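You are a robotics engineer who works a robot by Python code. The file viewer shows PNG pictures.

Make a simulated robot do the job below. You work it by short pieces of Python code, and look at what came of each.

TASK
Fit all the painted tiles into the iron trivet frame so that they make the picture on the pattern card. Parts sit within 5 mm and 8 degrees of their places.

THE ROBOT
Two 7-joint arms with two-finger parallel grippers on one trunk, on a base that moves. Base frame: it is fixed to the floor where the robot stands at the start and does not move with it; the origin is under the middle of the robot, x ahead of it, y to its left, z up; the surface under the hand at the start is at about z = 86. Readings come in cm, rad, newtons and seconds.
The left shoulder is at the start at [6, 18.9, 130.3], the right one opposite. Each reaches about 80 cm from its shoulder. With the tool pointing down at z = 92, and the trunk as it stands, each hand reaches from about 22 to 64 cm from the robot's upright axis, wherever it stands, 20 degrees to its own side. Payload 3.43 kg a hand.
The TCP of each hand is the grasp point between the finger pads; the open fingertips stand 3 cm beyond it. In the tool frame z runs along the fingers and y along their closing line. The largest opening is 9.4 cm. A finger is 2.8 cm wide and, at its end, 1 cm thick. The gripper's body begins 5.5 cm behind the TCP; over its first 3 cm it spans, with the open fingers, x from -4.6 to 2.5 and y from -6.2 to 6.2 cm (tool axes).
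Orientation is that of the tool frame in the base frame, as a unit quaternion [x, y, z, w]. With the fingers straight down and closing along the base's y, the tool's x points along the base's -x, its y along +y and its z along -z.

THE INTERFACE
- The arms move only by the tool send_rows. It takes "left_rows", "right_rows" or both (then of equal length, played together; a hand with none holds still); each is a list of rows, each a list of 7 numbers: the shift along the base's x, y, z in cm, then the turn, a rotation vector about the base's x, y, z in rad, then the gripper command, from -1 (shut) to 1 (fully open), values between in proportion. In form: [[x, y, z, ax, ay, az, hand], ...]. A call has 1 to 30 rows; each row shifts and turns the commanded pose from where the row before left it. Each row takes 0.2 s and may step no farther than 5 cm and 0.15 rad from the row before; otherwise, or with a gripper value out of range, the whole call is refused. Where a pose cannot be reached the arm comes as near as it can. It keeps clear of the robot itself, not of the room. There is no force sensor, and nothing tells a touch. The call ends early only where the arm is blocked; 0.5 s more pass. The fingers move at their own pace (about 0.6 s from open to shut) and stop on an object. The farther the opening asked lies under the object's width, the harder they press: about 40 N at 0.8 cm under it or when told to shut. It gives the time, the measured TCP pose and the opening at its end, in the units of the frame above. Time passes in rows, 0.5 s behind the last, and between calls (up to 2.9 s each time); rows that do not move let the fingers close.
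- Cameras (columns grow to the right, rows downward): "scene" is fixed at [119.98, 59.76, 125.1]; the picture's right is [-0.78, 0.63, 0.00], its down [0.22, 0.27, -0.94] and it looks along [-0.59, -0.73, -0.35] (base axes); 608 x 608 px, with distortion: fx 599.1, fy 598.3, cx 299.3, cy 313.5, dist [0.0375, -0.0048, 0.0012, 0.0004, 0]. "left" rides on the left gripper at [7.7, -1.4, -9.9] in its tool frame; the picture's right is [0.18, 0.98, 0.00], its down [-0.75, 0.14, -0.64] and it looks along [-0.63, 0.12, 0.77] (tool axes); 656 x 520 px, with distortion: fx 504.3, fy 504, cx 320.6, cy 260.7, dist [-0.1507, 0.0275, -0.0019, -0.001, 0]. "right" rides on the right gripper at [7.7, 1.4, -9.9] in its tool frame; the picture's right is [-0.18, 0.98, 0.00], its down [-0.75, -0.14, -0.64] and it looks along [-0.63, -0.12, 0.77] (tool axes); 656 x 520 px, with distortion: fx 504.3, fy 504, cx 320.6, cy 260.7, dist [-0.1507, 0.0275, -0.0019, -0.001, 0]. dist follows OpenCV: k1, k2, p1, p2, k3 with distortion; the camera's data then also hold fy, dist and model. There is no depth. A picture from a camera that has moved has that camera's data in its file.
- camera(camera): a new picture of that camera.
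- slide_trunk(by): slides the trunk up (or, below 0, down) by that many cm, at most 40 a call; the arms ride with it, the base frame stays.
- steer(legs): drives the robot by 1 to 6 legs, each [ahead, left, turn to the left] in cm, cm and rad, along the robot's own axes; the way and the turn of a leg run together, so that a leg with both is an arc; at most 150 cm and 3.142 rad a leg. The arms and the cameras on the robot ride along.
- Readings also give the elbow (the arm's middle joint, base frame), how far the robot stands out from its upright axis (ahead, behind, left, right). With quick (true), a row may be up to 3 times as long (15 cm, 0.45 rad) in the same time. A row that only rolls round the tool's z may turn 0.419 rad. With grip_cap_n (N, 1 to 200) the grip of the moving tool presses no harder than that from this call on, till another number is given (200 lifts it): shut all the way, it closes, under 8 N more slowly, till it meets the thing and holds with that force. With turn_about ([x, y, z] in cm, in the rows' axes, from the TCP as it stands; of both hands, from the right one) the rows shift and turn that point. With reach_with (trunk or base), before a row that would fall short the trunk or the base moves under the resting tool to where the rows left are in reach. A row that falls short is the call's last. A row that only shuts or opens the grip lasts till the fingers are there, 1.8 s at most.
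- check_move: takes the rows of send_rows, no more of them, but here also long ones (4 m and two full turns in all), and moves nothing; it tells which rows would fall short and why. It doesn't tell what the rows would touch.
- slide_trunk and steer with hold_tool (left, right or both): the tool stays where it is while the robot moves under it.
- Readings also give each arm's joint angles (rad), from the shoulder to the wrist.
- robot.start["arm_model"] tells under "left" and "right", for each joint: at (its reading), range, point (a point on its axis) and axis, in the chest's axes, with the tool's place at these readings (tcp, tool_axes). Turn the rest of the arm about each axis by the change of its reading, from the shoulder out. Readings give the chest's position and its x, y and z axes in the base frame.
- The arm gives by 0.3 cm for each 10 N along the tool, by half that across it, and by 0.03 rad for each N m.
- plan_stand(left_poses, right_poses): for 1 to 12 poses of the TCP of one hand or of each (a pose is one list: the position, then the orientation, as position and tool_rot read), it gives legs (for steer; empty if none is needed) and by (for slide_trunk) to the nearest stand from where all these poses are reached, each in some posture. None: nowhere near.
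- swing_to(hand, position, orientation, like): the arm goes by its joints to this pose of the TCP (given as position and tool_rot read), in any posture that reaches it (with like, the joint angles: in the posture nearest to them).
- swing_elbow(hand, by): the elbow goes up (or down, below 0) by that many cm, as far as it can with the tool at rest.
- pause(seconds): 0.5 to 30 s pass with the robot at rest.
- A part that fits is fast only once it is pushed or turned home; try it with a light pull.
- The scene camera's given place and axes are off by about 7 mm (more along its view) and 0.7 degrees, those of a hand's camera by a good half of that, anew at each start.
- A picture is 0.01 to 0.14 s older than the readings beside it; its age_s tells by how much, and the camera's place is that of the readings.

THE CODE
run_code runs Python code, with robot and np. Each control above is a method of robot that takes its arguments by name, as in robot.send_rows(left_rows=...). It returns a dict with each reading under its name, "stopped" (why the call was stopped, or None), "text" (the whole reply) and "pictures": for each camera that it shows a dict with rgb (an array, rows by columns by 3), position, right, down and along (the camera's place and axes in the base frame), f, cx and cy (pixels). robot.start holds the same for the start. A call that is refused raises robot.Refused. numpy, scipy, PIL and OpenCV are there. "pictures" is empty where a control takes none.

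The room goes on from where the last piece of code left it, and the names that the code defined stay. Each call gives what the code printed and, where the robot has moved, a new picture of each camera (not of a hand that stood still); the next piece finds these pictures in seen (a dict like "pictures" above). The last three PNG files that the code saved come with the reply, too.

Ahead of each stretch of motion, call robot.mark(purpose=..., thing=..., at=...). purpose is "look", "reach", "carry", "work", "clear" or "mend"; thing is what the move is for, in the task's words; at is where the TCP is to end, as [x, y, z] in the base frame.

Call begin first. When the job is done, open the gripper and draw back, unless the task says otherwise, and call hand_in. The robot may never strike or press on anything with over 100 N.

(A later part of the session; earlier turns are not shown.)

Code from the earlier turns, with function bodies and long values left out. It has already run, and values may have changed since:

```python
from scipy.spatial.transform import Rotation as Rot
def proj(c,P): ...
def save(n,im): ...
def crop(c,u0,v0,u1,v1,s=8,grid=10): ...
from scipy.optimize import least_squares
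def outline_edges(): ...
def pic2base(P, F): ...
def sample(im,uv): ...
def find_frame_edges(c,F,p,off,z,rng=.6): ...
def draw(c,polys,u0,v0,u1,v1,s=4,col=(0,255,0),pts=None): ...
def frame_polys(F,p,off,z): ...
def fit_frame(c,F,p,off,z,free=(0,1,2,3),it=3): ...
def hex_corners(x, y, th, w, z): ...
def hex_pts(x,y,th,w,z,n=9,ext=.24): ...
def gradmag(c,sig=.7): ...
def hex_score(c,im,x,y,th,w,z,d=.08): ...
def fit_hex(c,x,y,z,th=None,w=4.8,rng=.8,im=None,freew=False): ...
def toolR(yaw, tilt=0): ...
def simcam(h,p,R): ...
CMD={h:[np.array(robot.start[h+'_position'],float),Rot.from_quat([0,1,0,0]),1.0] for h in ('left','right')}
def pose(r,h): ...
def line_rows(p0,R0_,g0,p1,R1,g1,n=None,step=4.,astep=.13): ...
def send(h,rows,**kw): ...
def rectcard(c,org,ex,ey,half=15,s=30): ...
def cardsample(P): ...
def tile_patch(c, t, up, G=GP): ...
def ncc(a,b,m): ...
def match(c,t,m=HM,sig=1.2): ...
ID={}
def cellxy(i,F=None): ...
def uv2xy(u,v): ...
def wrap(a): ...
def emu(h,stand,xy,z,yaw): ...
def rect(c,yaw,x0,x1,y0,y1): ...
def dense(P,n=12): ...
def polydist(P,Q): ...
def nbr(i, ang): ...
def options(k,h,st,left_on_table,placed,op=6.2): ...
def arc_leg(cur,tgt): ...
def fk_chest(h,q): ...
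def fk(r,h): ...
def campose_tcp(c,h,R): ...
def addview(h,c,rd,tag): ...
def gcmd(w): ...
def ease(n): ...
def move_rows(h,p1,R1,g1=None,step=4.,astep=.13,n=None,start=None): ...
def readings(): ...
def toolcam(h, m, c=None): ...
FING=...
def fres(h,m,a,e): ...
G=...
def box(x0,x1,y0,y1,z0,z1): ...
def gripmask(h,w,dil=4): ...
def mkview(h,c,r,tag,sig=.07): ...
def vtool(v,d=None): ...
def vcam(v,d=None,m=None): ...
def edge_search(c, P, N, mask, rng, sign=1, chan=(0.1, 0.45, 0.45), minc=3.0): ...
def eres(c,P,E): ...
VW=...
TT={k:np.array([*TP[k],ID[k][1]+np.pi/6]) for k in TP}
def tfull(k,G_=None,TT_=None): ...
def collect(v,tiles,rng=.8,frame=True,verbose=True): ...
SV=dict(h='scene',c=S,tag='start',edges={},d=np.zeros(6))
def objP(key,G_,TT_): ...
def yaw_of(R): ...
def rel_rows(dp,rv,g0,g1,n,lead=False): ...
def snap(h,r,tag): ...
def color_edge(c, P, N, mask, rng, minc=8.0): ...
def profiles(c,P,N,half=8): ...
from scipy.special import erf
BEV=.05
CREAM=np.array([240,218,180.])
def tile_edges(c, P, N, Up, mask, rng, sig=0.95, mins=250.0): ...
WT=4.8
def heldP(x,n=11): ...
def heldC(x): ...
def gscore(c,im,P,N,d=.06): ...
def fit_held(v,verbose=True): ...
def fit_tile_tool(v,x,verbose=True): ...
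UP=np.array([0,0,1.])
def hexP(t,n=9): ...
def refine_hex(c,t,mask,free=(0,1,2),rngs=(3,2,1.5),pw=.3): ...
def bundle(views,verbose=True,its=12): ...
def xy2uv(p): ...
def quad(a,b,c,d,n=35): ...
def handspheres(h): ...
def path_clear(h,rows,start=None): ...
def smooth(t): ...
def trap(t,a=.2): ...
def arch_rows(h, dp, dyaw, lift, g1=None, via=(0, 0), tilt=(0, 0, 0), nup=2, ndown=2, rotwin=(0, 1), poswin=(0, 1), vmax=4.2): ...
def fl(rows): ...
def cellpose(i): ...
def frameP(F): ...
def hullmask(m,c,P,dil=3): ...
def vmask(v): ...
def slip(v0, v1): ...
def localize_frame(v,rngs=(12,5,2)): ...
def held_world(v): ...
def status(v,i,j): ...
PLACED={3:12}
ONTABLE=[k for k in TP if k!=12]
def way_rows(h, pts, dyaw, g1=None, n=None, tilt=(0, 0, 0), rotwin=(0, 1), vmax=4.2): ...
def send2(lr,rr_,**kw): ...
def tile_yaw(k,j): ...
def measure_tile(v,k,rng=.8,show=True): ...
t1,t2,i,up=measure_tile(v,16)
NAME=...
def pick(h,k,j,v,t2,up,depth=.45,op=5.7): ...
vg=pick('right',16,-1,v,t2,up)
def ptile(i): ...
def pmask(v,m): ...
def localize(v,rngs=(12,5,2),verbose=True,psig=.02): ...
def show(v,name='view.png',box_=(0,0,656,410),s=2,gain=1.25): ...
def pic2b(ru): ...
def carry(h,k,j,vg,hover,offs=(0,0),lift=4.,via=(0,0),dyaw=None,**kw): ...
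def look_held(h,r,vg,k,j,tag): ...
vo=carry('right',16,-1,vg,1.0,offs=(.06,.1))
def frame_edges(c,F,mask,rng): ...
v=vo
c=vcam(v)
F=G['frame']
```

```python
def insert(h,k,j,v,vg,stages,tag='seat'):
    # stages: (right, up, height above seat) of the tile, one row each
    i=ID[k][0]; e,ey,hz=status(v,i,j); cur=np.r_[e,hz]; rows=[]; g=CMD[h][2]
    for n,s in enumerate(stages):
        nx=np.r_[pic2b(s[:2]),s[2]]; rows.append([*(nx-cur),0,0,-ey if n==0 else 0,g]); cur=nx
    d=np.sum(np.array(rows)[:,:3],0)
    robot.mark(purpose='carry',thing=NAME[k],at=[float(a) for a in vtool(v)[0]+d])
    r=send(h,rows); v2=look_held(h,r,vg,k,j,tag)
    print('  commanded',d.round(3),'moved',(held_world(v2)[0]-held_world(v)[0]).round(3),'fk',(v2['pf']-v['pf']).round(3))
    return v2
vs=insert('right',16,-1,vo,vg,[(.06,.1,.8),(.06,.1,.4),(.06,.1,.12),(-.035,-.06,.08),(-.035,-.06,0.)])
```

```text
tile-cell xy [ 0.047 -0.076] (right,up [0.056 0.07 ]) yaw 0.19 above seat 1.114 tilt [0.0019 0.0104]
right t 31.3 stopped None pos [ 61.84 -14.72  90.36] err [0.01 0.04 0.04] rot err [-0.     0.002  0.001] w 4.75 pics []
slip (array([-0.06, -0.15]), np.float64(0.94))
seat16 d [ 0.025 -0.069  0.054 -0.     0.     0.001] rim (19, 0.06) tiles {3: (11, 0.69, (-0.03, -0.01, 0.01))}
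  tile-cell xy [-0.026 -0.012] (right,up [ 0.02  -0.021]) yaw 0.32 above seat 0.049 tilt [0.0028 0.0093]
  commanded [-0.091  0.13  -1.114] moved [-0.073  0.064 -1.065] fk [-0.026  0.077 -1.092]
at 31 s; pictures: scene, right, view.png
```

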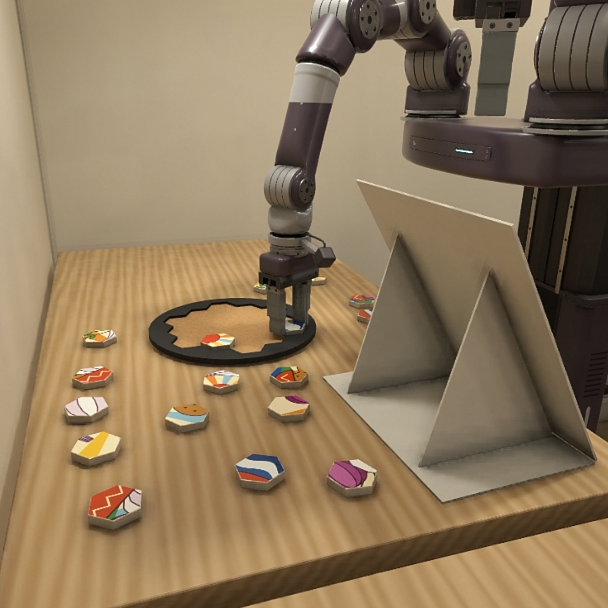

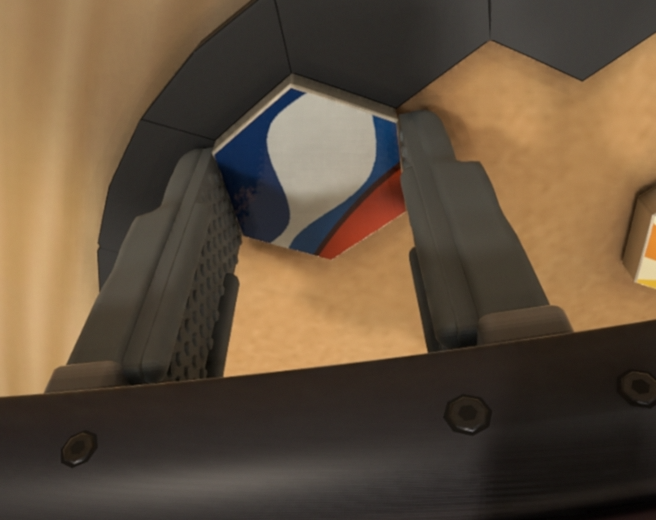

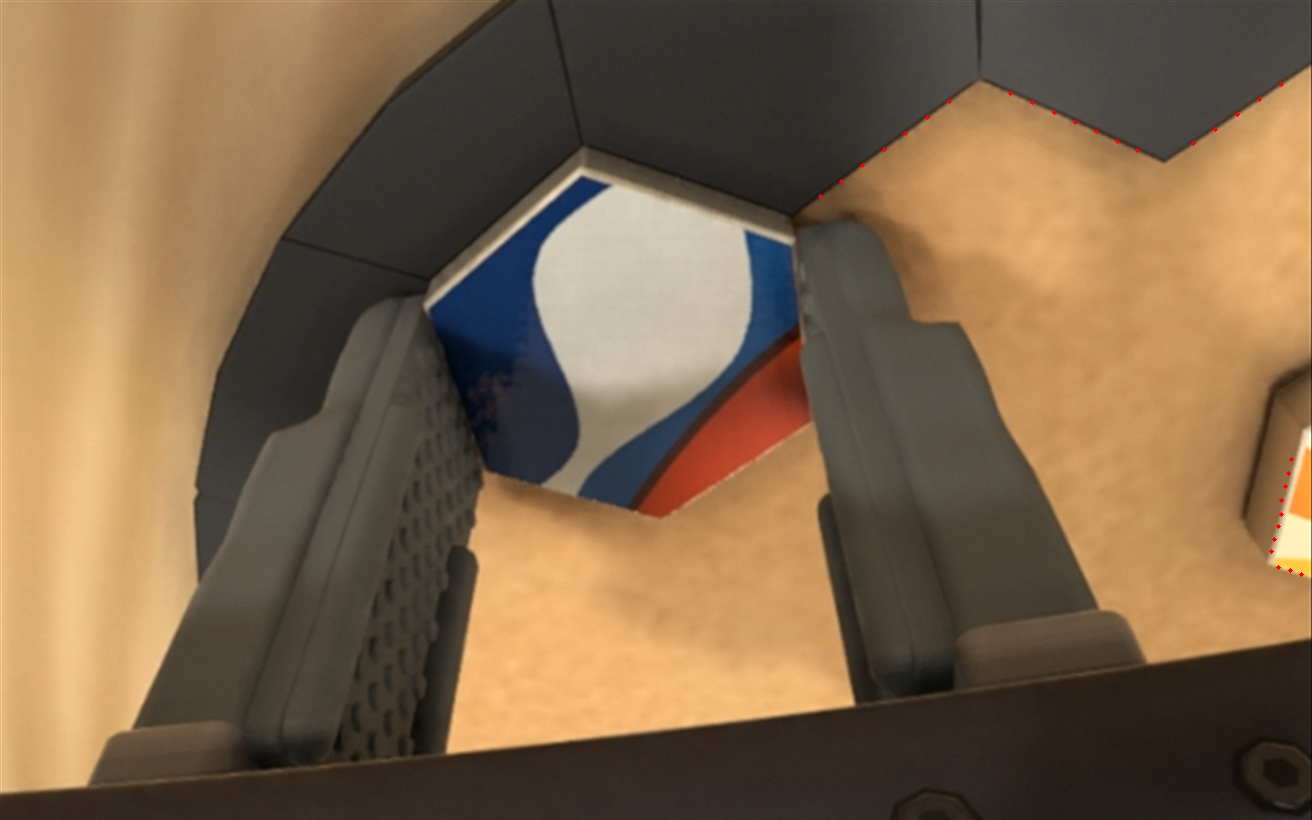

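```python
def tile_edges(c,P,N,Up,mask,rng,sig=.95,mins=250.):
    im=c['rgb'].astype(float); Hh,Ww=im.shape[:2]
    uv=proj(c,P); tt=proj(c,P+np.cross(Up,N)*.05)-uv; tt/=np.linalg.norm(tt,axis=1,keepdims=True)+1e-9
    nn=np.c_[tt[:,1],-tt[:,0]]; nn*=np.sign(np.sum(nn*(proj(c,P+N*.05)-uv),1))[:,None]
    bw=np.maximum(.05,np.sum((uv-proj(c,P-N*BEV+Up*BEV))*nn,1))
    vv=c['position']-P; near=np.sum(vv*N,1)/np.linalg.norm(vv,axis=1)>.12
    ss=np.arange(-rng,rng+.01,.25); tw=np.arange(-3,3.01,.5); out=[]
    for k in range(len(P)):
        b=bw[k]; T=ss[:,None]-b/2+tw[None]; q=uv[k]+T[...,None]*nn[k]
        if q.min()<1 or q[...,0].max()>Ww-2 or q[...,1].max()>Hh-2: continue
        if mask is not None:
            qq=uv[k]+np.array([-2.,0,2.])[:,None]*nn[k]
            if mask[qq[:,1].astype(int),qq[:,0].astype(int)].any(): continue
        I=(sample(im,q)+sample(im,q+tt[k])+sample(im,q-tt[k]))/3
        F1=.5+.5*erf((tw+b/2)/sig/1.414); F2=.5+.5*erf((tw-b/2)/sig/1.414)
        Bm=np.c_[1-F1,F2]; B2=F1-F2; Pi=np.linalg.pinv(Bm); Pr=np.eye(len(tw))-Bm@Pi
        Rr=np.einsum('ij,sjc->sic',Pr,I); b2=Pr@B2
        li=I[:,:2].mean((1,2))/CREAM.mean(); lo=I[:,-2:].mean((1,2))/CREAM.mean()
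        kmin=np.minimum(1.1,np.maximum(np.maximum(.25,.92*li),1.15*lo*near[k]))
        num=np.einsum('sic,i,c->s',Rr,b2,CREAM); den=(b2@b2)*(CREAM@CREAM); lam=2500.; k0=np.maximum(kmin,.6)
        kk=np.clip((num+lam*k0)/(den+lam),kmin,1.2)
        sse=(Rr**2).sum((1,2))-2*kk*num+kk*kk*den+lam*(kk-k0)**2
        tot=((I-I.mean(1,keepdims=True))**2).sum((1,2))
        sc=(tot-2.5*sse); j=np.argmax(np.where(sc>0,sc*np.exp(-.5*(ss/(rng*1.0))**2),sc))
        while 0<j<len(ss)-1 and sse[j+1]<sse[j] and sc[j+1]>0: j+=1
        while 0<j<len(ss)-1 and sse[j-1]<sse[j] and sc[j-1]>0: j-=1
        if j in (0,len(ss)-1) or sc[j]<mins: continue
        dn=sse[j-1]-2*sse[j]+sse[j+1]
        if dn<=0: continue
        s=ss[j]+np.clip(.125*(sse[j-1]-sse[j+1])/dn,-.25,.25)
        out.append((k,uv[k]+s*nn[k],sc[j],nn[k]))
    if not out: return None
    return dict(k=np.array([o[0] for o in out]),uv=np.array([o[1] for o in out]),g=np.array([o[2] for o in out]),n=np.array([o[3] for o in out]))
va=[w for w in VW if w['tag']=='after3'][0]; localize(va); t,E,e=refine_hex(vcam(va),ptile(3),vmask(va),free=(0,1,2,4),rngs=(3,2,1.5)); print(t,t[:2]-cellpose(3),e); TT[('p',3)]=t[:3].copy(); va['edges'][('p',3)]=E
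for w in (VW[6],VW[7]): old=w['held'].copy(); fit_held(w); w['held']=old
fit_held(vg); old=vs['held']; fit_held(vs); vs['held']=vg['held'].copy()
vs['d']=np.zeros(6); localize(vs); status(vs,16,-1)
def release_and_go(h,k,j,v,k2,j2,hover=95.,dyaw=None,via=(0,0),lift=None,op=6.2,**kw):
    i=ID[k][0]; q,Rw=held_world(v); p,R=vtool(v)
    tg=np.r_[TT[k2][:2],hover]; yg=tile_yaw(k2,j2); dy=wrap(yg-yaw_of(R))
    if dyaw is not None: dy+=2*np.pi*np.round((np.radians(dyaw)-dy)/(2*np.pi))
    go=gcmd(5.5); first=[[0,0,0,0,0,0,go],[0,0,.8,0,0,0,go]]; g_old=CMD[h][2]; CMD[h][2]=go
    d=tg-p-[0,0,.8]; rows=arch_rows(h,d,dy,max(d[2],3.) if lift is None else lift,g1=gcmd(op),via=via,**kw); CMD[h][2]=g_old
    tl=(toolR(yg)*(Rot.from_rotvec([0,0,dy])*R).inv()).as_rotvec(); rows[-2][3]+=tl[0]*.5; rows[-2][4]+=tl[1]*.5
    chk=robot.check_move(**{h+'_rows':fl(first+rows)[:30]})['text']; pc=path_clear(h,first+rows); print('go',len(rows),'rows, turn',np.degrees(dy).round(),'clear',pc,chk)
    assert chk.startswith('every') and pc[0]>1.2 and pc[1]>-.3
    robot.mark(purpose='clear',thing=NAME[k],at=[float(a) for a in p+[0,0,.8]])
    send(h,first)
    TT[('p',i)]=np.r_[q[:2],G['frame'][2]+np.pi/6+wrap(yaw_of(Rw)-G['frame'][2]-j*np.pi/3)]; PLACED[i]=k; ONTABLE.remove(k)
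    robot.mark(purpose='reach',thing=NAME[k2],at=[float(a) for a in tg])
    r=send(h,rows); v2=snap(h,r,f'hover{k2}')
    return (v2,)+measure_tile(v2,k2)
v,t1,t2,i,up=release_and_go('right',16,-1,vs,14,-1)
```

```text
after3 d [-0.022 -0.005 -0.004 -0.001  0.    -0.001] rim (79, 0.11) tiles {3: (54, 0.14, (-0.02, -0.02, -0.0))}
[ 74.47695906 -16.69931318   0.17804888   4.8         87.95499361] [-0.00743884  0.02367998] 0.13236857778132885
held [-0.178  0.013  2.418 -0.008  0.003 -0.001] [(10, -0.18), (10, 0.17), (11, -0.07), (9, 0.07), (11, -0.27), (11, 0.08)] mad 0.23
held [-0.206  0.027  2.493  0.003 -0.004 -0.   ] [(11, -0.12), (10, 0.19), (11, -0.16), (7, 0.58), (5, -0.35), (8, 0.28)] mad 0.26
held [ 0.048 -0.022  2.463 -0.002  0.011 -0.003] [(9, -0.06), (11, 0.04), (11, -0.02), (9, 0.05), (11, -0.04), (11, -0.11)] mad 0.11
held [ 0.058 -0.024  2.462 -0.003  0.01  -0.004] [(10, 0.02), (11, -0.08), (11, 0.08), (3, -0.16), (11, 0.01), (11, -0.12)] mad 0.14
seat16 d [ 0.043 -0.078 -0.011  0.001  0.    -0.001] rim (19, 0.06) tiles {3: (11, 0.1, (0.01, 0.0, 0.0))}
  tile-cell xy [-0.009 -0.016] (right,up [ 0.018 -0.003]) yaw 0.17 above seat -0.011 tilt [0.0012 0.0095]
go 8 rows, turn -3.0 clear (6.0, 31.6) every row is in reach
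right t 32.6 stopped None pos [ 61.7  -14.66  91.15] err [-0.13  0.1   0.03] rot err [-0.002  0.003  0.001] w 5.53 pics []
right t 35.1 stopped None pos [ 45.22 -11.64  94.93] err [ 0.03 -0.02  0.02] rot err [0.    0.003 0.   ] w 6.74 pics []
t14 at [ 45.04 -11.56] moved [-0.07  0.04] mad 0.42 53 | free z [ 45.03 -11.6 ] 87.03 0.1 | match c 17 0.91 next 0.7 up -22.7 was -22.7
at 35 s; pictures: scene, right, tile.png
```

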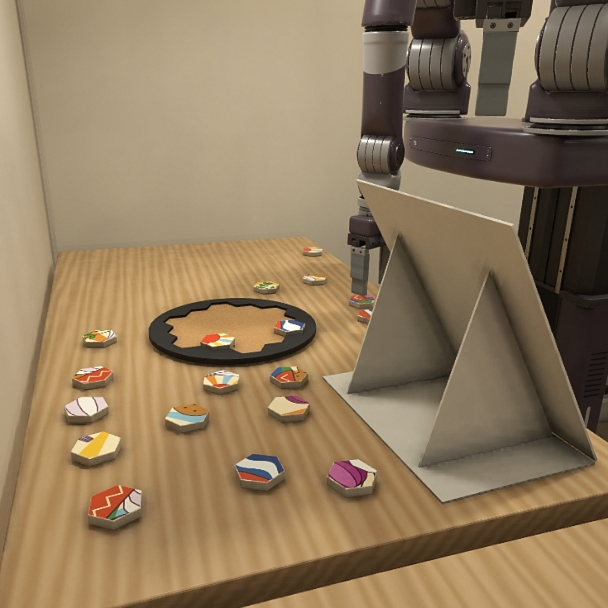

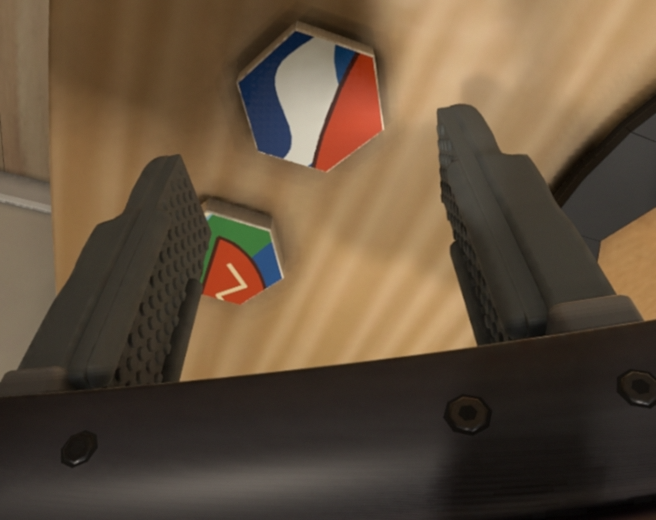

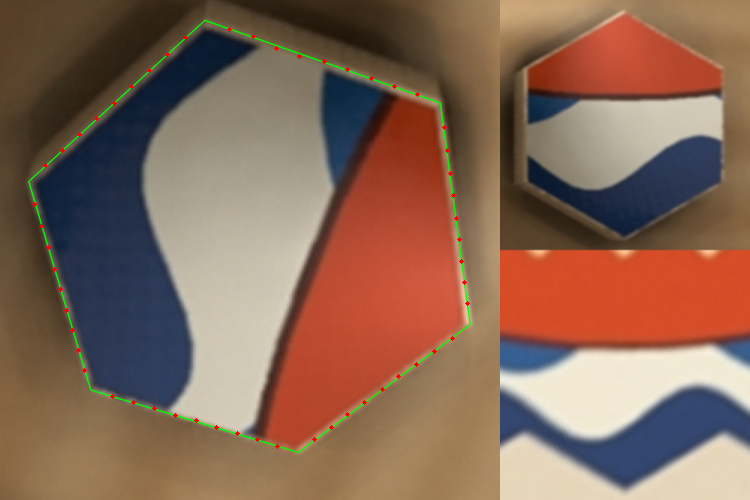

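```python
OPEN=5.9
_arch=arch_rows
def arch_rows(h,dp,dyaw,lift,g1=None,**kw):
    rows=_arch(h,dp,dyaw,lift,g1=g1,**kw)
    for n,w in enumerate(rows): w[6]=CMD[h][2] if (g1 is None or n<1) else g1
    return rows
def pick(h,k,j,v,t2,up,depth=.42):
    p,R=vtool(v); z=t2[4]
    assert abs(z-G['tile'][1])<.35
    tgt=np.array([t2[0],t2[1],z-depth+3]); dp=tgt-p; rv=(toolR(up+j*np.pi/3)*R.inv()).as_rotvec(); print('pick',dp.round(2),rv.round(3))
    assert np.linalg.norm(rv)<.3 and np.linalg.norm(dp[:2])<2
    robot.mark(purpose='reach',thing=NAME[k],at=[float(a) for a in tgt]); g=CMD[h][2]
    r=send(h,rel_rows(dp,rv,g,g,4,True)+[[0,0,0,0,0,0,-1]],grip_cap_n=15)
    vg=snap(h,r,f'grip{k}'); x,E,c=fit_held(vg); print('fk moved',(vg['pf']-v['pf']).round(2))
    save('held.png',draw(c,[heldC(x)],200,70,450,300,3,pts=E['uv']))
    assert 4.6<vg['w']<4.9 and abs(x[0])<.4 and 2.35<x[2]<2.78, 'grip not as planned'
    return vg
def release_and_go(h,k,j,v,k2,j2,hover=95.,dyaw=None,via=(0,0),lift=None,**kw):
    i=ID[k][0]; q,Rw=held_world(v); p,R=vtool(v)
    tg=np.r_[TT[k2][:2],hover]; yg=tile_yaw(k2,j2); dy=wrap(yg-yaw_of(R))
    if dyaw is not None: dy+=2*np.pi*np.round((np.radians(dyaw)-dy)/(2*np.pi))
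    go=gcmd(OPEN); first=[[0,0,0,0,0,0,go],[0,0,.8,0,0,0,go]]; g_old=CMD[h][2]; CMD[h][2]=go
    d=tg-p-[0,0,.8]; rows=arch_rows(h,d,dy,max(d[2],3.) if lift is None else lift,via=via,**kw); CMD[h][2]=g_old
    tl=(toolR(yg)*(Rot.from_rotvec([0,0,dy])*R).inv()).as_rotvec(); rows[-2][3]+=tl[0]*.5; rows[-2][4]+=tl[1]*.5
    chk=robot.check_move(**{h+'_rows':fl(first+rows)[:30]})['text']; pc=path_clear(h,first+rows); print('go',len(rows),'rows, turn',np.degrees(dy).round(),'clear',pc,chk)
    assert chk.startswith('every') and pc[0]>1.2 and pc[1]>-.3
    robot.mark(purpose='clear',thing=NAME[k],at=[float(a) for a in p+[0,0,.8]])
    send(h,first)
    TT[('p',i)]=np.r_[q[:2],G['frame'][2]+np.pi/6+wrap(yaw_of(Rw)-G['frame'][2]-j*np.pi/3)]; PLACED[i]=k; ONTABLE.remove(k)
    robot.mark(purpose='reach',thing=NAME[k2],at=[float(a) for a in tg])
    r=send(h,rows); v2=snap(h,r,f'hover{k2}')
    return (v2,)+measure_tile(v2,k2)
vg=pick('right',14,-1,v,t2,up)
vo=carry('right',14,-1,vg,1.45,offs=(.06,.1))
```

```text
pick [-0.15 -0.04 -5.32] [ 0.002 -0.     0.   ]
right t 38.2 stopped None pos [ 44.94 -11.71  89.82] err [-0.09 -0.05  0.23] rot err [ 0.001  0.001 -0.004] w 4.74 pics []
held [ 0.002 -0.011  2.603 -0.001  0.013  0.003] [(10, -0.02), (11, 0.01), (11, 0.01), (10, 0.01), (11, 0.07), (9, -0.04)] mad 0.1
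fk moved [-0.27 -0.05 -5.17]
carry 8 rows, turn 3.0 clear (9.2, 31.5) every row is in reach
right t 40.2 stopped None pos [ 60.07 -19.22  91.63] err [-0.16  0.23 -0.19] rot err [-0.003  0.006 -0.002] w 4.74 pics []
slip (array([0.04, 0.04]), np.float64(0.96))
over14 d [-0.018 -0.077  0.036  0.001 -0.    -0.   ] rim (13, 0.07) tiles {np.int64(16): (16, 0.08, (0.0, 0.01, -0.0))}
  tile-cell xy [-0.052 -0.017] (right,up [ 0.034 -0.043]) yaw 0.02 above seat 1.188 tilt [-0.0086  0.0112]
at 40 s; pictures: scene, right, held.png, view.png
```

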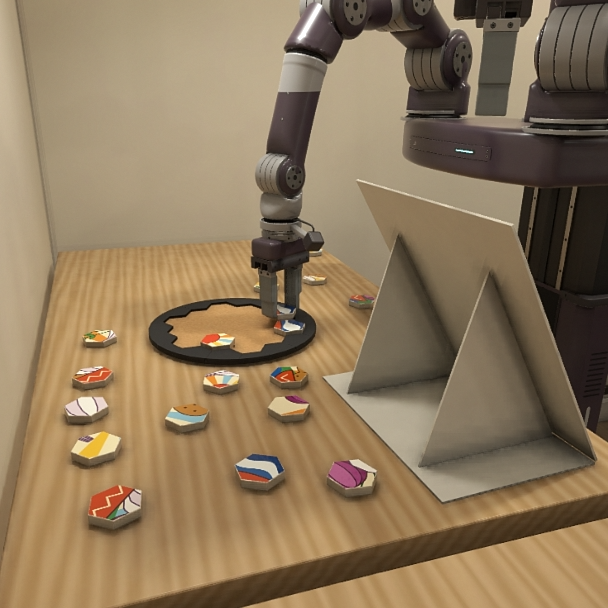

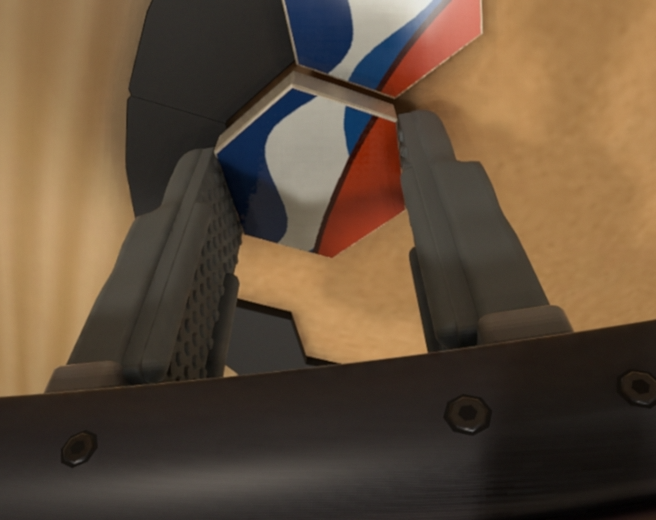

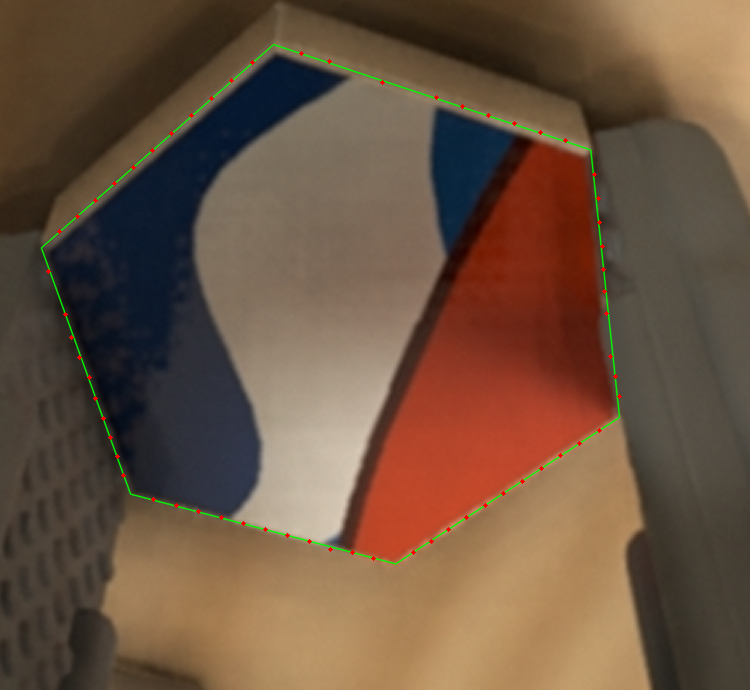

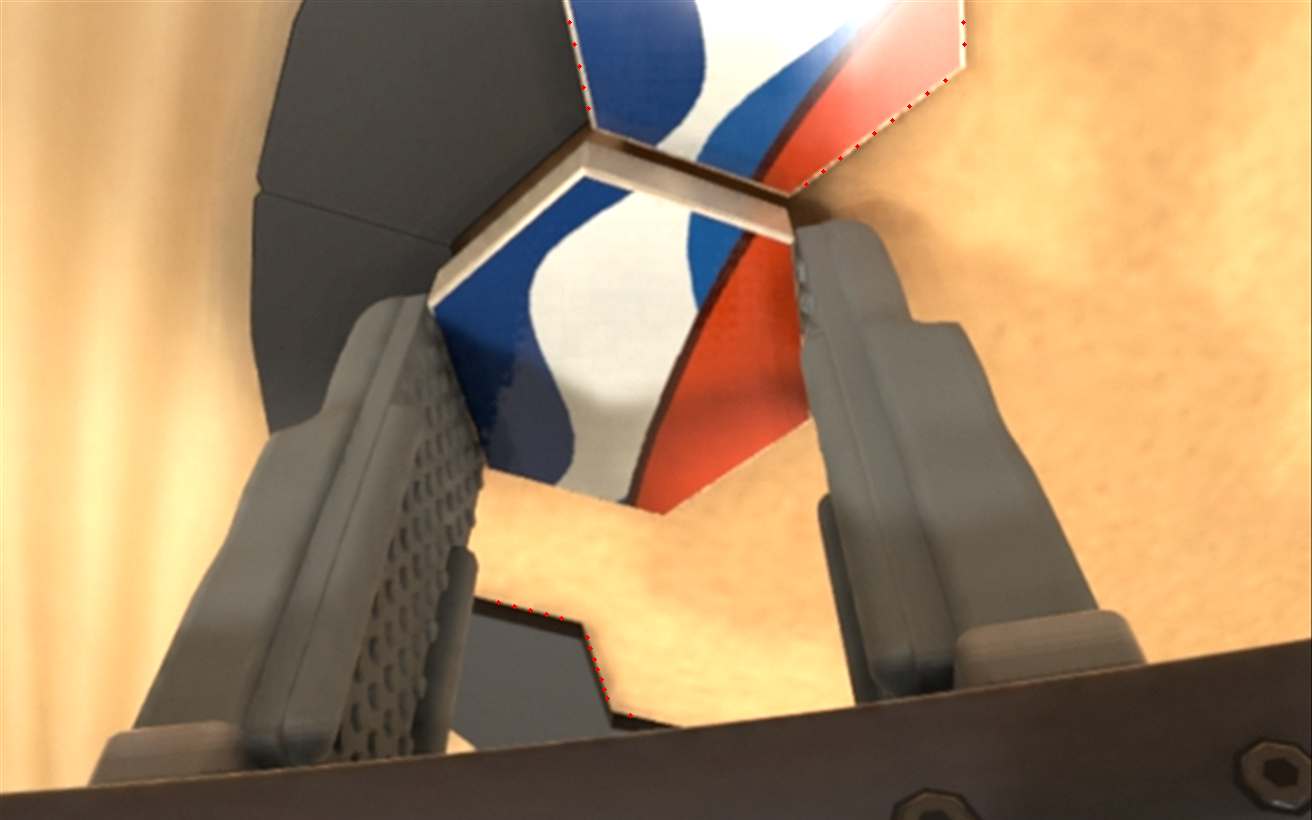

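```python
def fit_held(v,verbose=True,flat=True):
    h=v['h']; c=toolcam(h,G[h],v['c']); im=gradmag(c); n=v['R'].inv().apply([0,0,-1.]); pri=np.array([0,0,2.55,0,n[0],-n[1]])
    x=max((np.array([a,b,z,0,0,0.]) for a in np.arange(-.6,.61,.04) for b in (-.04,0,.04) for z in np.arange(2.25,2.9,.07)),key=lambda x:gscore(c,im,*heldP(x)))
    for rng in (3,2,1.5):
        P,N=heldP(x); E=tile_edges(c,P,N,np.array([0,0,-1.]),None,rng,mins=150)
        s=least_squares(lambda y:np.r_[eres(c,heldP(y)[0],E),(y-pri)/[.5,.1,.2,.003,.0008 if flat else .01,.0008]*.3],x,loss='soft_l1',f_scale=.3); x=s.x
    e=eres(c,heldP(x)[0],E)
    if verbose: print('held',x.round(3),[(int((E['k']//11==i).sum()),float(np.median(e[E['k']//11==i]).round(2)) if (E['k']//11==i).any() else None) for i in range(6)],'mad',np.median(np.abs(e)).round(2))
    v['held']=x
    return x,E,c
def vmask(v):
    if v['h']=='scene': return None
    m=gripmask(v['h'],v['w'],3)
    if v.get('held') is not None:
        C=heldC(v['held']); m=hullmask(m,toolcam(v['h'],G[v['h']]),np.vstack([C,C+[0,0,1.0]]),1)
    return m
fit_held(vo,flat=False); fit_held(vg); vo['held']=vg['held'].copy(); localize(vo); 
print(vo['r']['chest position'],vg['r']['chest position'],vo['r']['right_joint angles'],vg['r']['right_joint angles'])
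vs=insert('right',14,-1,vo,vg,[(.07,.1,1.1),(.07,.1,.7),(.07,.1,.35),(.06,.1,.12),(0,-.09,.08),(0,-.09,0.)])
```

```text
held [ 0.003 -0.014  2.603 -0.002  0.015 -0.002] [(10, -0.07), (11, 0.14), (11, -0.03), (10, -0.16), (11, 0.22), (11, -0.22)] mad 0.23
held [-0.021 -0.018  2.653  0.     0.001  0.004] [(11, -0.35), (11, 0.06), (11, 0.14), (10, -0.25), (11, 0.1), (8, 0.05)] mad 0.15
over14 d [-0.022 -0.014  0.076 -0.    -0.     0.   ] rim (21, 0.07) tiles {np.int64(16): (25, 0.07, (-0.01, 0.05, -0.0))}
[20.76, -2.43, 130.44] [20.72, -2.4, 130.44] [-0.429, 0.963, 0.552, 1.321, 0.0, 0.307, 1.468] [-0.749, 0.777, 0.848, 1.627, -0.016, -0.117, 1.852]
  tile-cell xy [-0.061  0.018] (right,up [ 0.003 -0.063]) yaw -0.01 above seat 1.178 tilt [-0.0073 -0.0022]
right t 41.8 stopped None pos [ 60.03 -19.26  90.72] err [-0.18  0.18  0.08] rot err [ 0.002 -0.001 -0.003] w 4.74 pics []
slip (array([0.07, 0.09]), np.float64(0.96))
seat14 d [ 0.004 -0.112 -0.053  0.    -0.     0.   ] rim (11, 0.07) tiles {np.int64(16): (18, 0.05, (0.0, 0.0, -0.0))}
  tile-cell xy [-0.041 -0.065] (right,up [ 0.075 -0.016]) yaw -0.08 above seat 0.120 tilt [-0.0019 -0.0008]
  commanded [-0.024  0.012 -1.178] moved [ 0.02  -0.084 -1.057] fk [-0.064 -0.018 -0.867]
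at 42 s; pictures: scene, right, view.png
```

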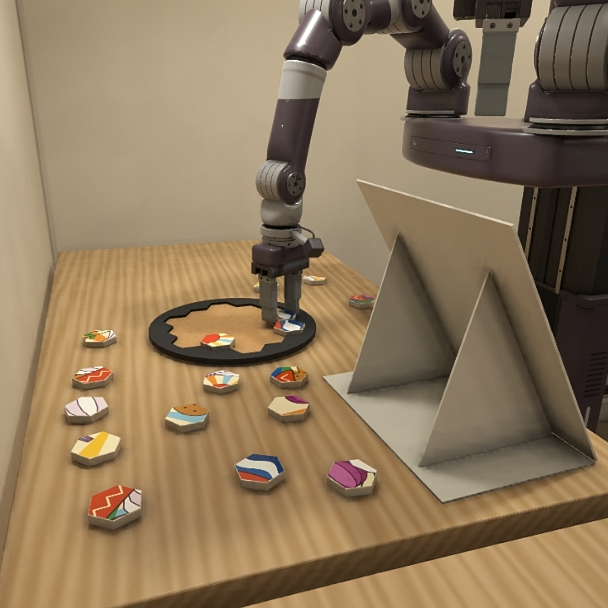

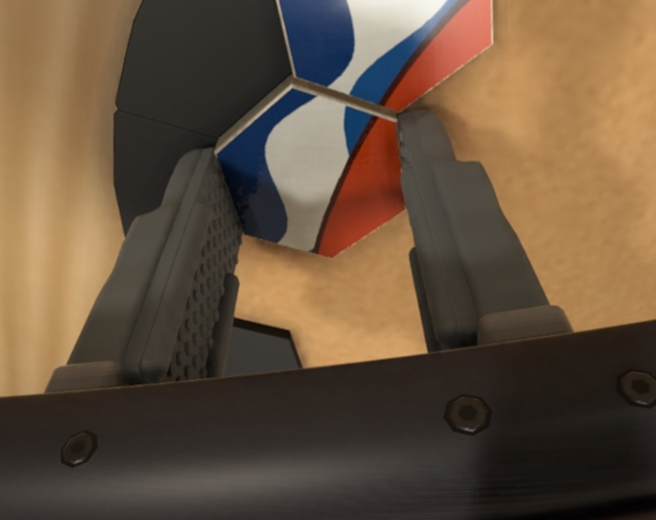

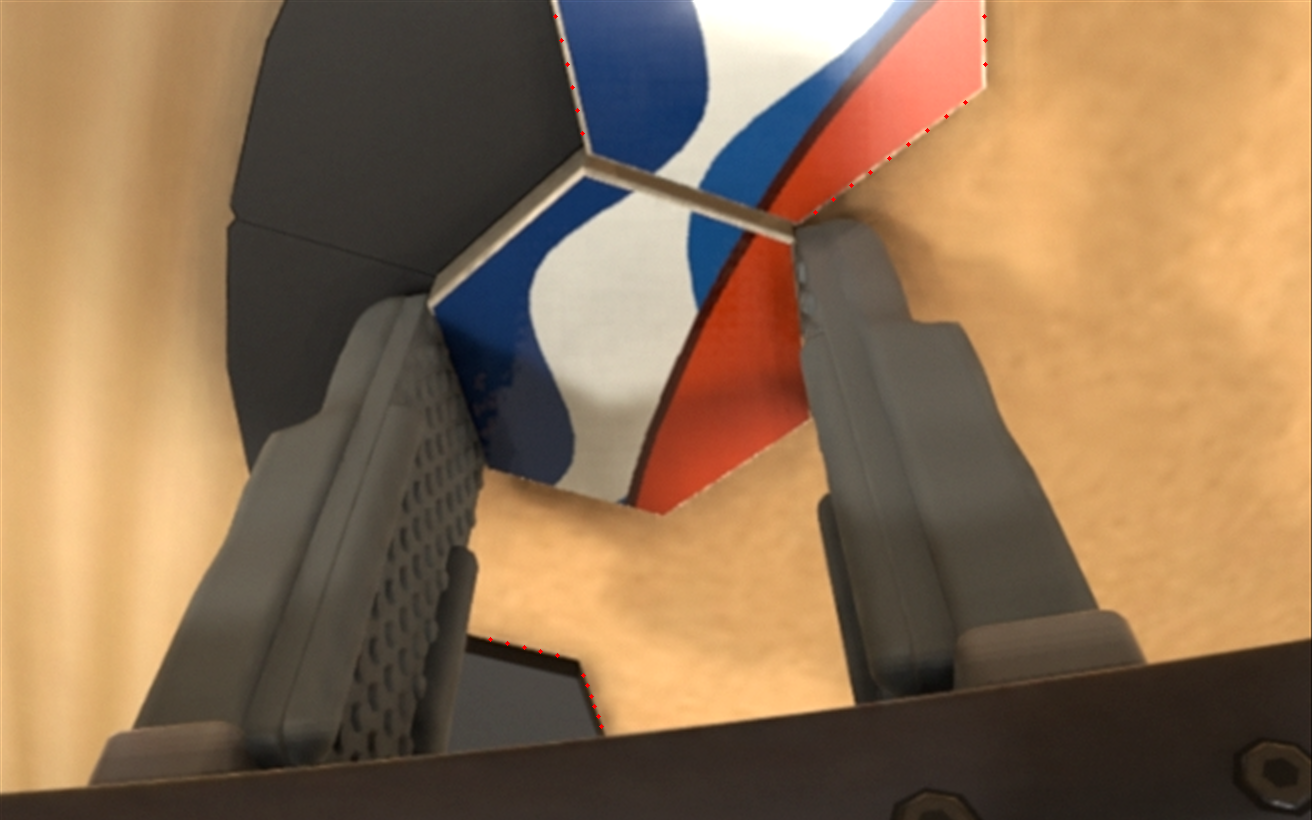

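```python
PLACED={int(a):b for a,b in PLACED.items()}; ID={k:(int(a),b) for k,(a,b) in ID.items()}
v2=snap('right',vs['r'],'seat14b'); v2['held']=vs['held'].copy(); v2['d']=vs['d'].copy(); localize(v2); status(v2,17,-1); print(v2['c']['position'],vs['c']['position'],v2['c']['age_s'],vs['c']['age_s']); VW.pop()
SIDEW=np.ones(66); SIDEW[:11]=SIDEW[33:44]=.3
def fit_held(v,verbose=True,flat=True):
    h=v['h']; c=toolcam(h,G[h],v['c']); im=gradmag(c); n=v['R'].inv().apply([0,0,-1.]); pri=np.array([0,0,2.55,0,n[0],-n[1]])
    x=max((np.array([a,b,z,0,0,0.]) for a in np.arange(-.6,.61,.04) for b in (-.04,0,.04) for z in np.arange(2.25,2.9,.07)),key=lambda x:gscore(c,im,*heldP(x)))
    for rng in (3,2,1.5):
        P,N=heldP(x); E=tile_edges(c,P,N,np.array([0,0,-1.]),None,rng,mins=150)
        s=least_squares(lambda y:np.r_[eres(c,heldP(y)[0],E)*SIDEW[E['k']],(y-pri)/[.5,.1,.2,.003,.0015 if flat else .01,.001]*.3],x,loss='soft_l1',f_scale=.3); x=s.x
    e=eres(c,heldP(x)[0],E)
    if verbose: print('held',x.round(3),[(int((E['k']//11==i).sum()),float(np.median(e[E['k']//11==i]).round(2)) if (E['k']//11==i).any() else None) for i in range(6)],'mad',np.median(np.abs(e)).round(2))
    v['held']=x
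    return x,E,c
# redo all edge measurements with the present detectors
WHEN={3:[w['tag'] for w in VW].index('after3'),16:[w['tag'] for w in VW].index('hover14')}
def remeasure(w,n):
    c=vcam(w); m=vmask(w); pl=[i for i in PLACED if n>=WHEN[i]]
    if 'F' in w['edges']:
        mm=m
        if m is not None:
            for i in pl: C=hex_corners(*ptile(i)); mm=hullmask(mm,c,np.vstack([C,C-[0,0,1.05]]),3)
        E=frame_edges(c,G['frame'],mm,2.5)
        if E is None: w['edges'].pop('F')
        else: w['edges']['F']=E
    for k in list(w['edges']):
        if k!='F' and not isinstance(k,tuple):
            t2,E,e=refine_hex(c,tfull(k),m,rngs=(2.5,1.5))
            if E is not None: w['edges'][k]=E
    for i,(t,E,e) in w.get('pt',{}).items():
        if e<.4: w['edges'][('p',int(i))]=E
for n,w in enumerate(VW): remeasure(w,n)
remeasure(SV,-1)
bundle([SV]+[w for w in VW if w['edges']])
for w in VW:
    if w['edges']: print(w['h'],w['tag'],w['d'].round(3),{k:float(np.median(np.abs(eres(vcam(w),objP(k,G,TT),E))).round(2)) for k,E in w['edges'].items()})
def report():
    F=G['frame']
    for i in PLACED:
        e=TT[('p',i)][:2]-cellpose(i); print(f'c{i}: right {e@[np.sin(F[2]),-np.cos(F[2])]:.3f} up {e@[np.cos(F[2]),np.sin(F[2])]:.3f} turn {np.degrees(TT[("p",i)][2]-F[2]-np.pi/6):.2f}',end=' | ')
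    print()
report(); fit_held(vg); vs['held']=vg['held'].copy(); vo['held']=vg['held'].copy(); status(vo,17,-1); status(vs,17,-1)
```

```text
seat14b d [ 0.004 -0.112 -0.052  0.    -0.     0.   ] rim (11, 0.07) tiles {16: (18, 0.04, (0.0, 0.0, -0.0))}
  tile-cell xy [-0.041 -0.065] (right,up [ 0.075 -0.017]) yaw -0.08 above seat 0.121 tilt [-0.0019 -0.0008]
[ 60.07 -11.2  100.7 ] [ 60.07 -11.2  100.7 ] 0.028 0.028
left [ 0.1468  0.1607  0.2132 -0.0022 -0.0005 -0.004 ] +- [0.0337 0.0176 0.0458 0.0008 0.001  0.001 ]
right [-0.7328  0.1437  0.6833  0.0027  0.0008  0.0047] +- [0.0332 0.0247 0.0454 0.0014 0.0014 0.0011]
scene [-0.3206 -0.6055 -0.2917  0.005   0.0098 -0.    ] +- [0.1926 0.1635 0.136  0.0011 0.001  0.0018]
fing [1.3644 0.0951] +- [0.0072 0.0152]
tile [ 4.8014 87.143 ] +- [0.0084 0.0518]
frame [ 67.9944 -22.1471  -0.3485   4.8929  -0.0081  87.2758  86.8338] +- [0.0243 0.029  0.001  0.007  0.0107 0.045  0.0481]
ptop [87.9879] +- [0.048]
edge mad 0.11 prior chi2 36.6 149 it 3
left start [-0.023  0.025 -0.018  0.     0.001  0.   ] {13: 0.33, 15: 0.1, 12: 0.15}
right start [ 0.001 -0.05  -0.051  0.     0.001 -0.001] {13: 0.19, 15: 0.17, 16: 0.09, 17: 0.2, 18: 0.18, 14: 0.15, 'F': 0.05}
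left card [ 0.003 -0.008 -0.005  0.     0.001  0.   ] {11: 0.17, 'F': 0.08}
left A [-0.073  0.083 -0.081 -0.     0.001  0.   ] {2: 0.2, 3: 0.19, 4: 0.26, 7: 0.21, 8: 0.23, 10: 0.13}
right A [-0.082 -0.01   0.047  0.     0.     0.   ] {18: 0.11, 'F': 0.06}
left hover12 [ 0.014 -0.002  0.029 -0.    -0.    -0.   ] {12: 0.08}
left over3 [-0.019  0.039 -0.054  0.     0.001  0.   ] {'F': 0.09}
left low3 [ 0.031  0.053 -0.026 -0.     0.     0.001] {'F': 0.07}
left seat3 [ 0.021 -0.006 -0.024 -0.     0.    -0.001] {'F': 0.06}
left after3 [-0.033  0.008  0.001 -0.    -0.    -0.001] {'F': 0.1, ('p', 3): 0.14}
right hover16 [-0.037  0.031  0.022  0.     0.     0.   ] {16: 0.08}
right over16 [ 0.053 -0.016  0.022 -0.    -0.001 -0.001] {'F': 0.12, ('p', 3): 0.16}
right seat16 [ 0.013 -0.063 -0.004  0.     0.    -0.   ] {'F': 0.06, ('p', 3): 0.16}
right hover14 [ 0.046 -0.003  0.062 -0.    -0.     0.   ] {14: 0.08}
right over14 [-0.028  0.004  0.069 -0.     0.    -0.   ] {'F': 0.08, ('p', 16): 0.07}
right seat14 [-0.008 -0.024 -0.014 -0.001  0.     0.001] {'F': 0.07, ('p', 16): 0.09}
c3: right -0.019 up -0.016 turn 0.29 | c16: right -0.049 up -0.006 turn -0.07 | 
held [-0.016 -0.012  2.633 -0.    -0.001  0.004] [(11, -0.36), (11, -0.0), (11, 0.04), (9, -0.32), (11, 0.0), (8, 0.04)] mad 0.13
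  tile-cell xy [-0.037  0.03 ] (right,up [-0.016 -0.045]) yaw -0.05 above seat 1.163 tilt [-0.007  -0.0039]
  tile-cell xy [-0.024  0.014] (right,up [-0.005 -0.028]) yaw -0.07 above seat 0.151 tilt [-0.0018 -0.0033]
at 42 s; pictures: none, as the robot has not moved
```

```python
v,t1,t2,i,up=release_and_go('right',14,-1,vs,15,2); WHEN[17]=len(VW)-1
assert i==15 and abs(wrap(up-tile_yaw(15,0)))<.2
vg=pick('right',15,2,v,t2,up)
vo=carry('right',15,2,vg,1.3,offs=(-.09,.05),dyaw=184)
```

```text
go 8 rows, turn -5.0 clear (11.2, 31.5) every row is in reach
right t 43.6 stopped None pos [ 59.9  -19.44  91.41] err [-0.31 -0.   -0.03] rot err [ 0.002 -0.001 -0.003] w 5.95 pics []
right t 45.8 stopped None pos [ 40.7  -18.84  95.04] err [-0.16 -0.07  0.17] rot err [ 0.001  0.001 -0.005] w 5.95 pics []
t15 at [ 40.69 -18.57] moved [ 0.03 -0.02] mad 0.2 54 | free z [ 40.69 -18.55] 87.18 0.1 | match c 15 0.87 next 0.35 up 155.3 was 155.4
pick [-0.    0.12 -5.38] [-0.001  0.001  0.001]
right t 48.6 stopped None pos [ 40.66 -18.55  89.55] err [-0.19  0.1   0.06] rot err [-0.005 -0.002 -0.001] w 4.75 pics []
held [-0.337 -0.062  2.72  -0.001  0.005 -0.001] [(2, -1.3), (11, 0.05), (11, -0.01), (0, None), (5, 0.02), (0, None)] mad 0.1
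fk moved [-0.08  0.11 -5.55]
carry 28 rows, turn 185.0 clear (17.5, 28.2) every row is in reach
right t 55.2 stopped None pos [ 61.74 -28.09  91.97] err [-0.01 -0.1   0.04] rot err [-0.002 -0.004 -0.002] w 4.75 pics []
slip (array([ 0.02, -0.03]), np.float64(0.88))
over15 d [ 0.046  0.031  0.023  0.    -0.     0.   ] rim (7, 0.09) tiles {3: (8, 0.1, (0.0, -0.0, -0.0)), 17: (29, 0.1, (0.0, 0.0, 0.0))}
  tile-cell xy [ 0.163 -0.05 ] (right,up [-0.009  0.17 ]) yaw 0.04 above seat 1.240 tilt [ 0.0056 -0.0089]
at 55 s; pictures: scene, right, tile.png, held.png, view.png
```

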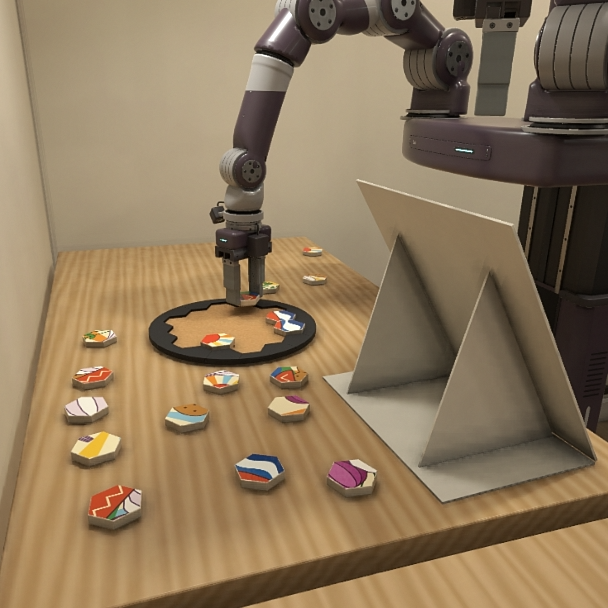

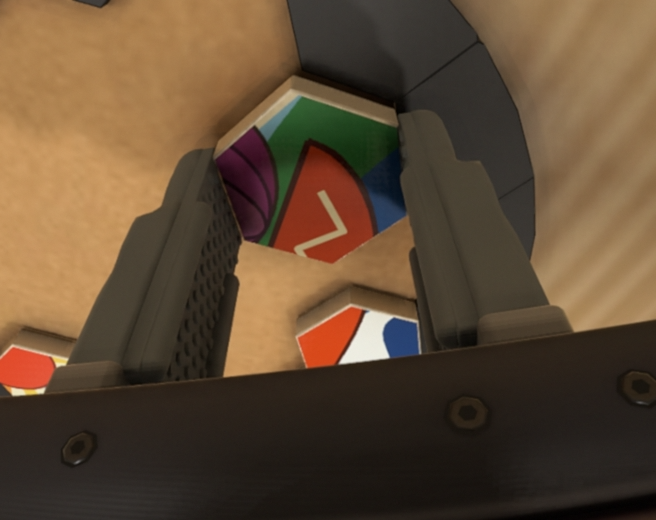

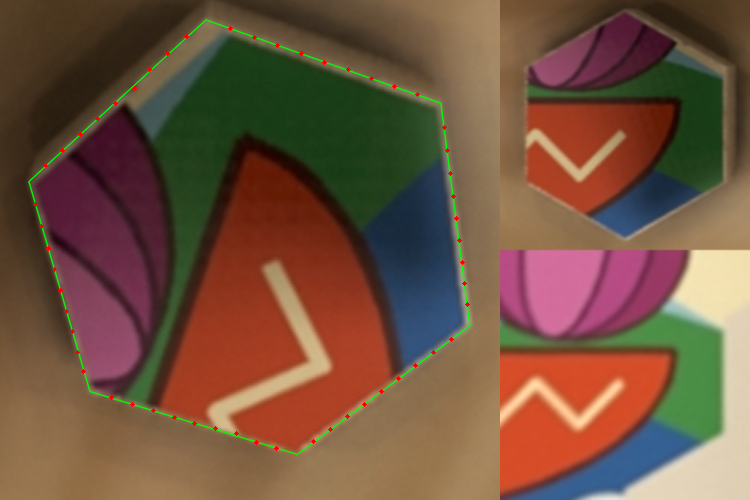

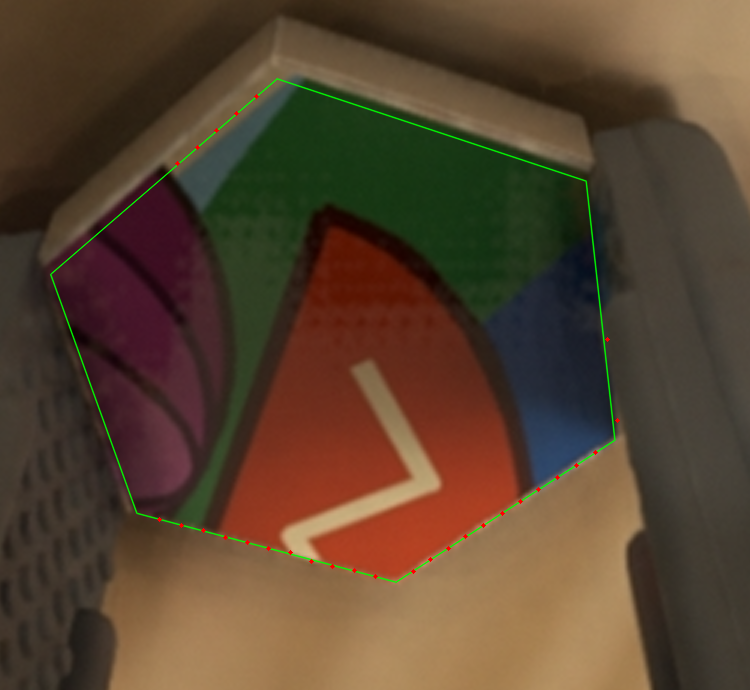

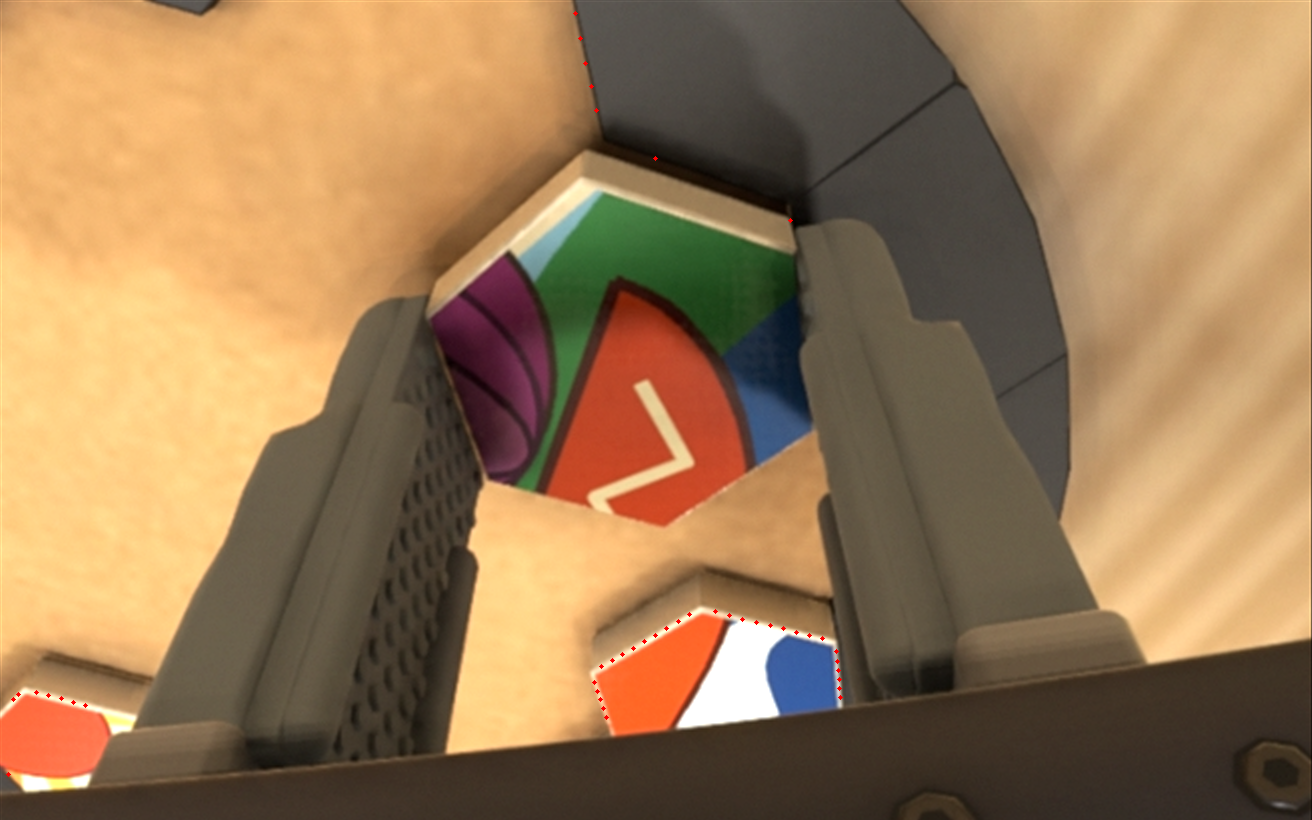

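```python
def fit_held(v,verbose=True,flat=True):
    h=v['h']; c=toolcam(h,G[h],v['c']); im=gradmag(c); n=v['R'].inv().apply([0,0,-1.]); pri=np.array([0,0,2.55,0,n[0],-n[1]]); U=np.array([0,0,-1.])
    cand=sorted((np.array([a,0,z,0,0,0.]) for a in np.arange(-.6,.61,.05) for z in np.arange(2.3,2.85,.09)),key=lambda x:-gscore(c,im,*heldP(x)))
    st=[np.array([a,0,2.55,0,0,0.]) for a in (-.15,0,.15)]
    for x in cand:
        if len(st)<7 and all(np.linalg.norm(x-y)>.15 for y in st): st.append(x)
    best=None
    for x in st:
        for rng in (5,2.5,1.5):
            P,N=heldP(x); E=tile_edges(c,P,N,U,None,rng,mins=120)
            if E is None: break
            x=least_squares(lambda y:np.r_[eres(c,heldP(y)[0],E)*SIDEW[E['k']],(y-pri)/[.5,.05,.2,.003,.0015 if flat else .01,.001]*.3],x,loss='soft_l1',f_scale=.3).x
        if E is None: continue
        e=eres(c,heldP(x)[0],E); sc=np.sum(np.exp(-(e/.6)**2)*SIDEW[E['k']]*np.minimum(1,E['g']/1500)**.5)
        if best is None or sc>best[0]: best=(sc,x,E,e)
    sc,x,E,e=best
    if verbose: print('held',x.round(3),[(int((E['k']//11==i).sum()),float(np.median(e[E['k']//11==i]).round(2)) if (E['k']//11==i).any() else None) for i in range(6)],'mad',np.median(np.abs(e)).round(2),'score',round(sc,1))
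    v['held']=x; v['hscore']=sc
    return x,E,c
x,E,c=fit_held(vg); save('held.png',draw(c,[heldC(x)],200,70,450,300,3,pts=E['uv'])); fit_held(vo)
vo['held']=vg['held'].copy(); vo['d']=np.zeros(6); localize(vo); status(vo,15,2)
```

```text
held [-0.02  -0.012  2.342 -0.003  0.005 -0.001] [(6, 0.06), (11, 0.0), (10, 0.02), (7, 0.04), (11, 0.08), (10, -0.0)] mad 0.12 score 40.2
held [-0.054 -0.02   2.409 -0.004 -0.004 -0.005] [(5, 0.02), (11, -0.08), (10, 0.08), (9, -0.47), (11, 0.13), (11, 0.02)] mad 0.14 score 41.3
over15 d [ 0.044  0.028  0.034 -0.     0.     0.   ] rim (6, 0.06) tiles {3: (8, 0.08, (0.0, -0.0, -0.0)), 17: (29, 0.07, (-0.0, 0.01, 0.0))}
  tile-cell xy [ 0.165 -0.374] (right,up [0.295 0.283]) yaw 0.17 above seat 1.631 tilt [ 0.0053 -0.0089]
at 55 s; pictures: held.png
```

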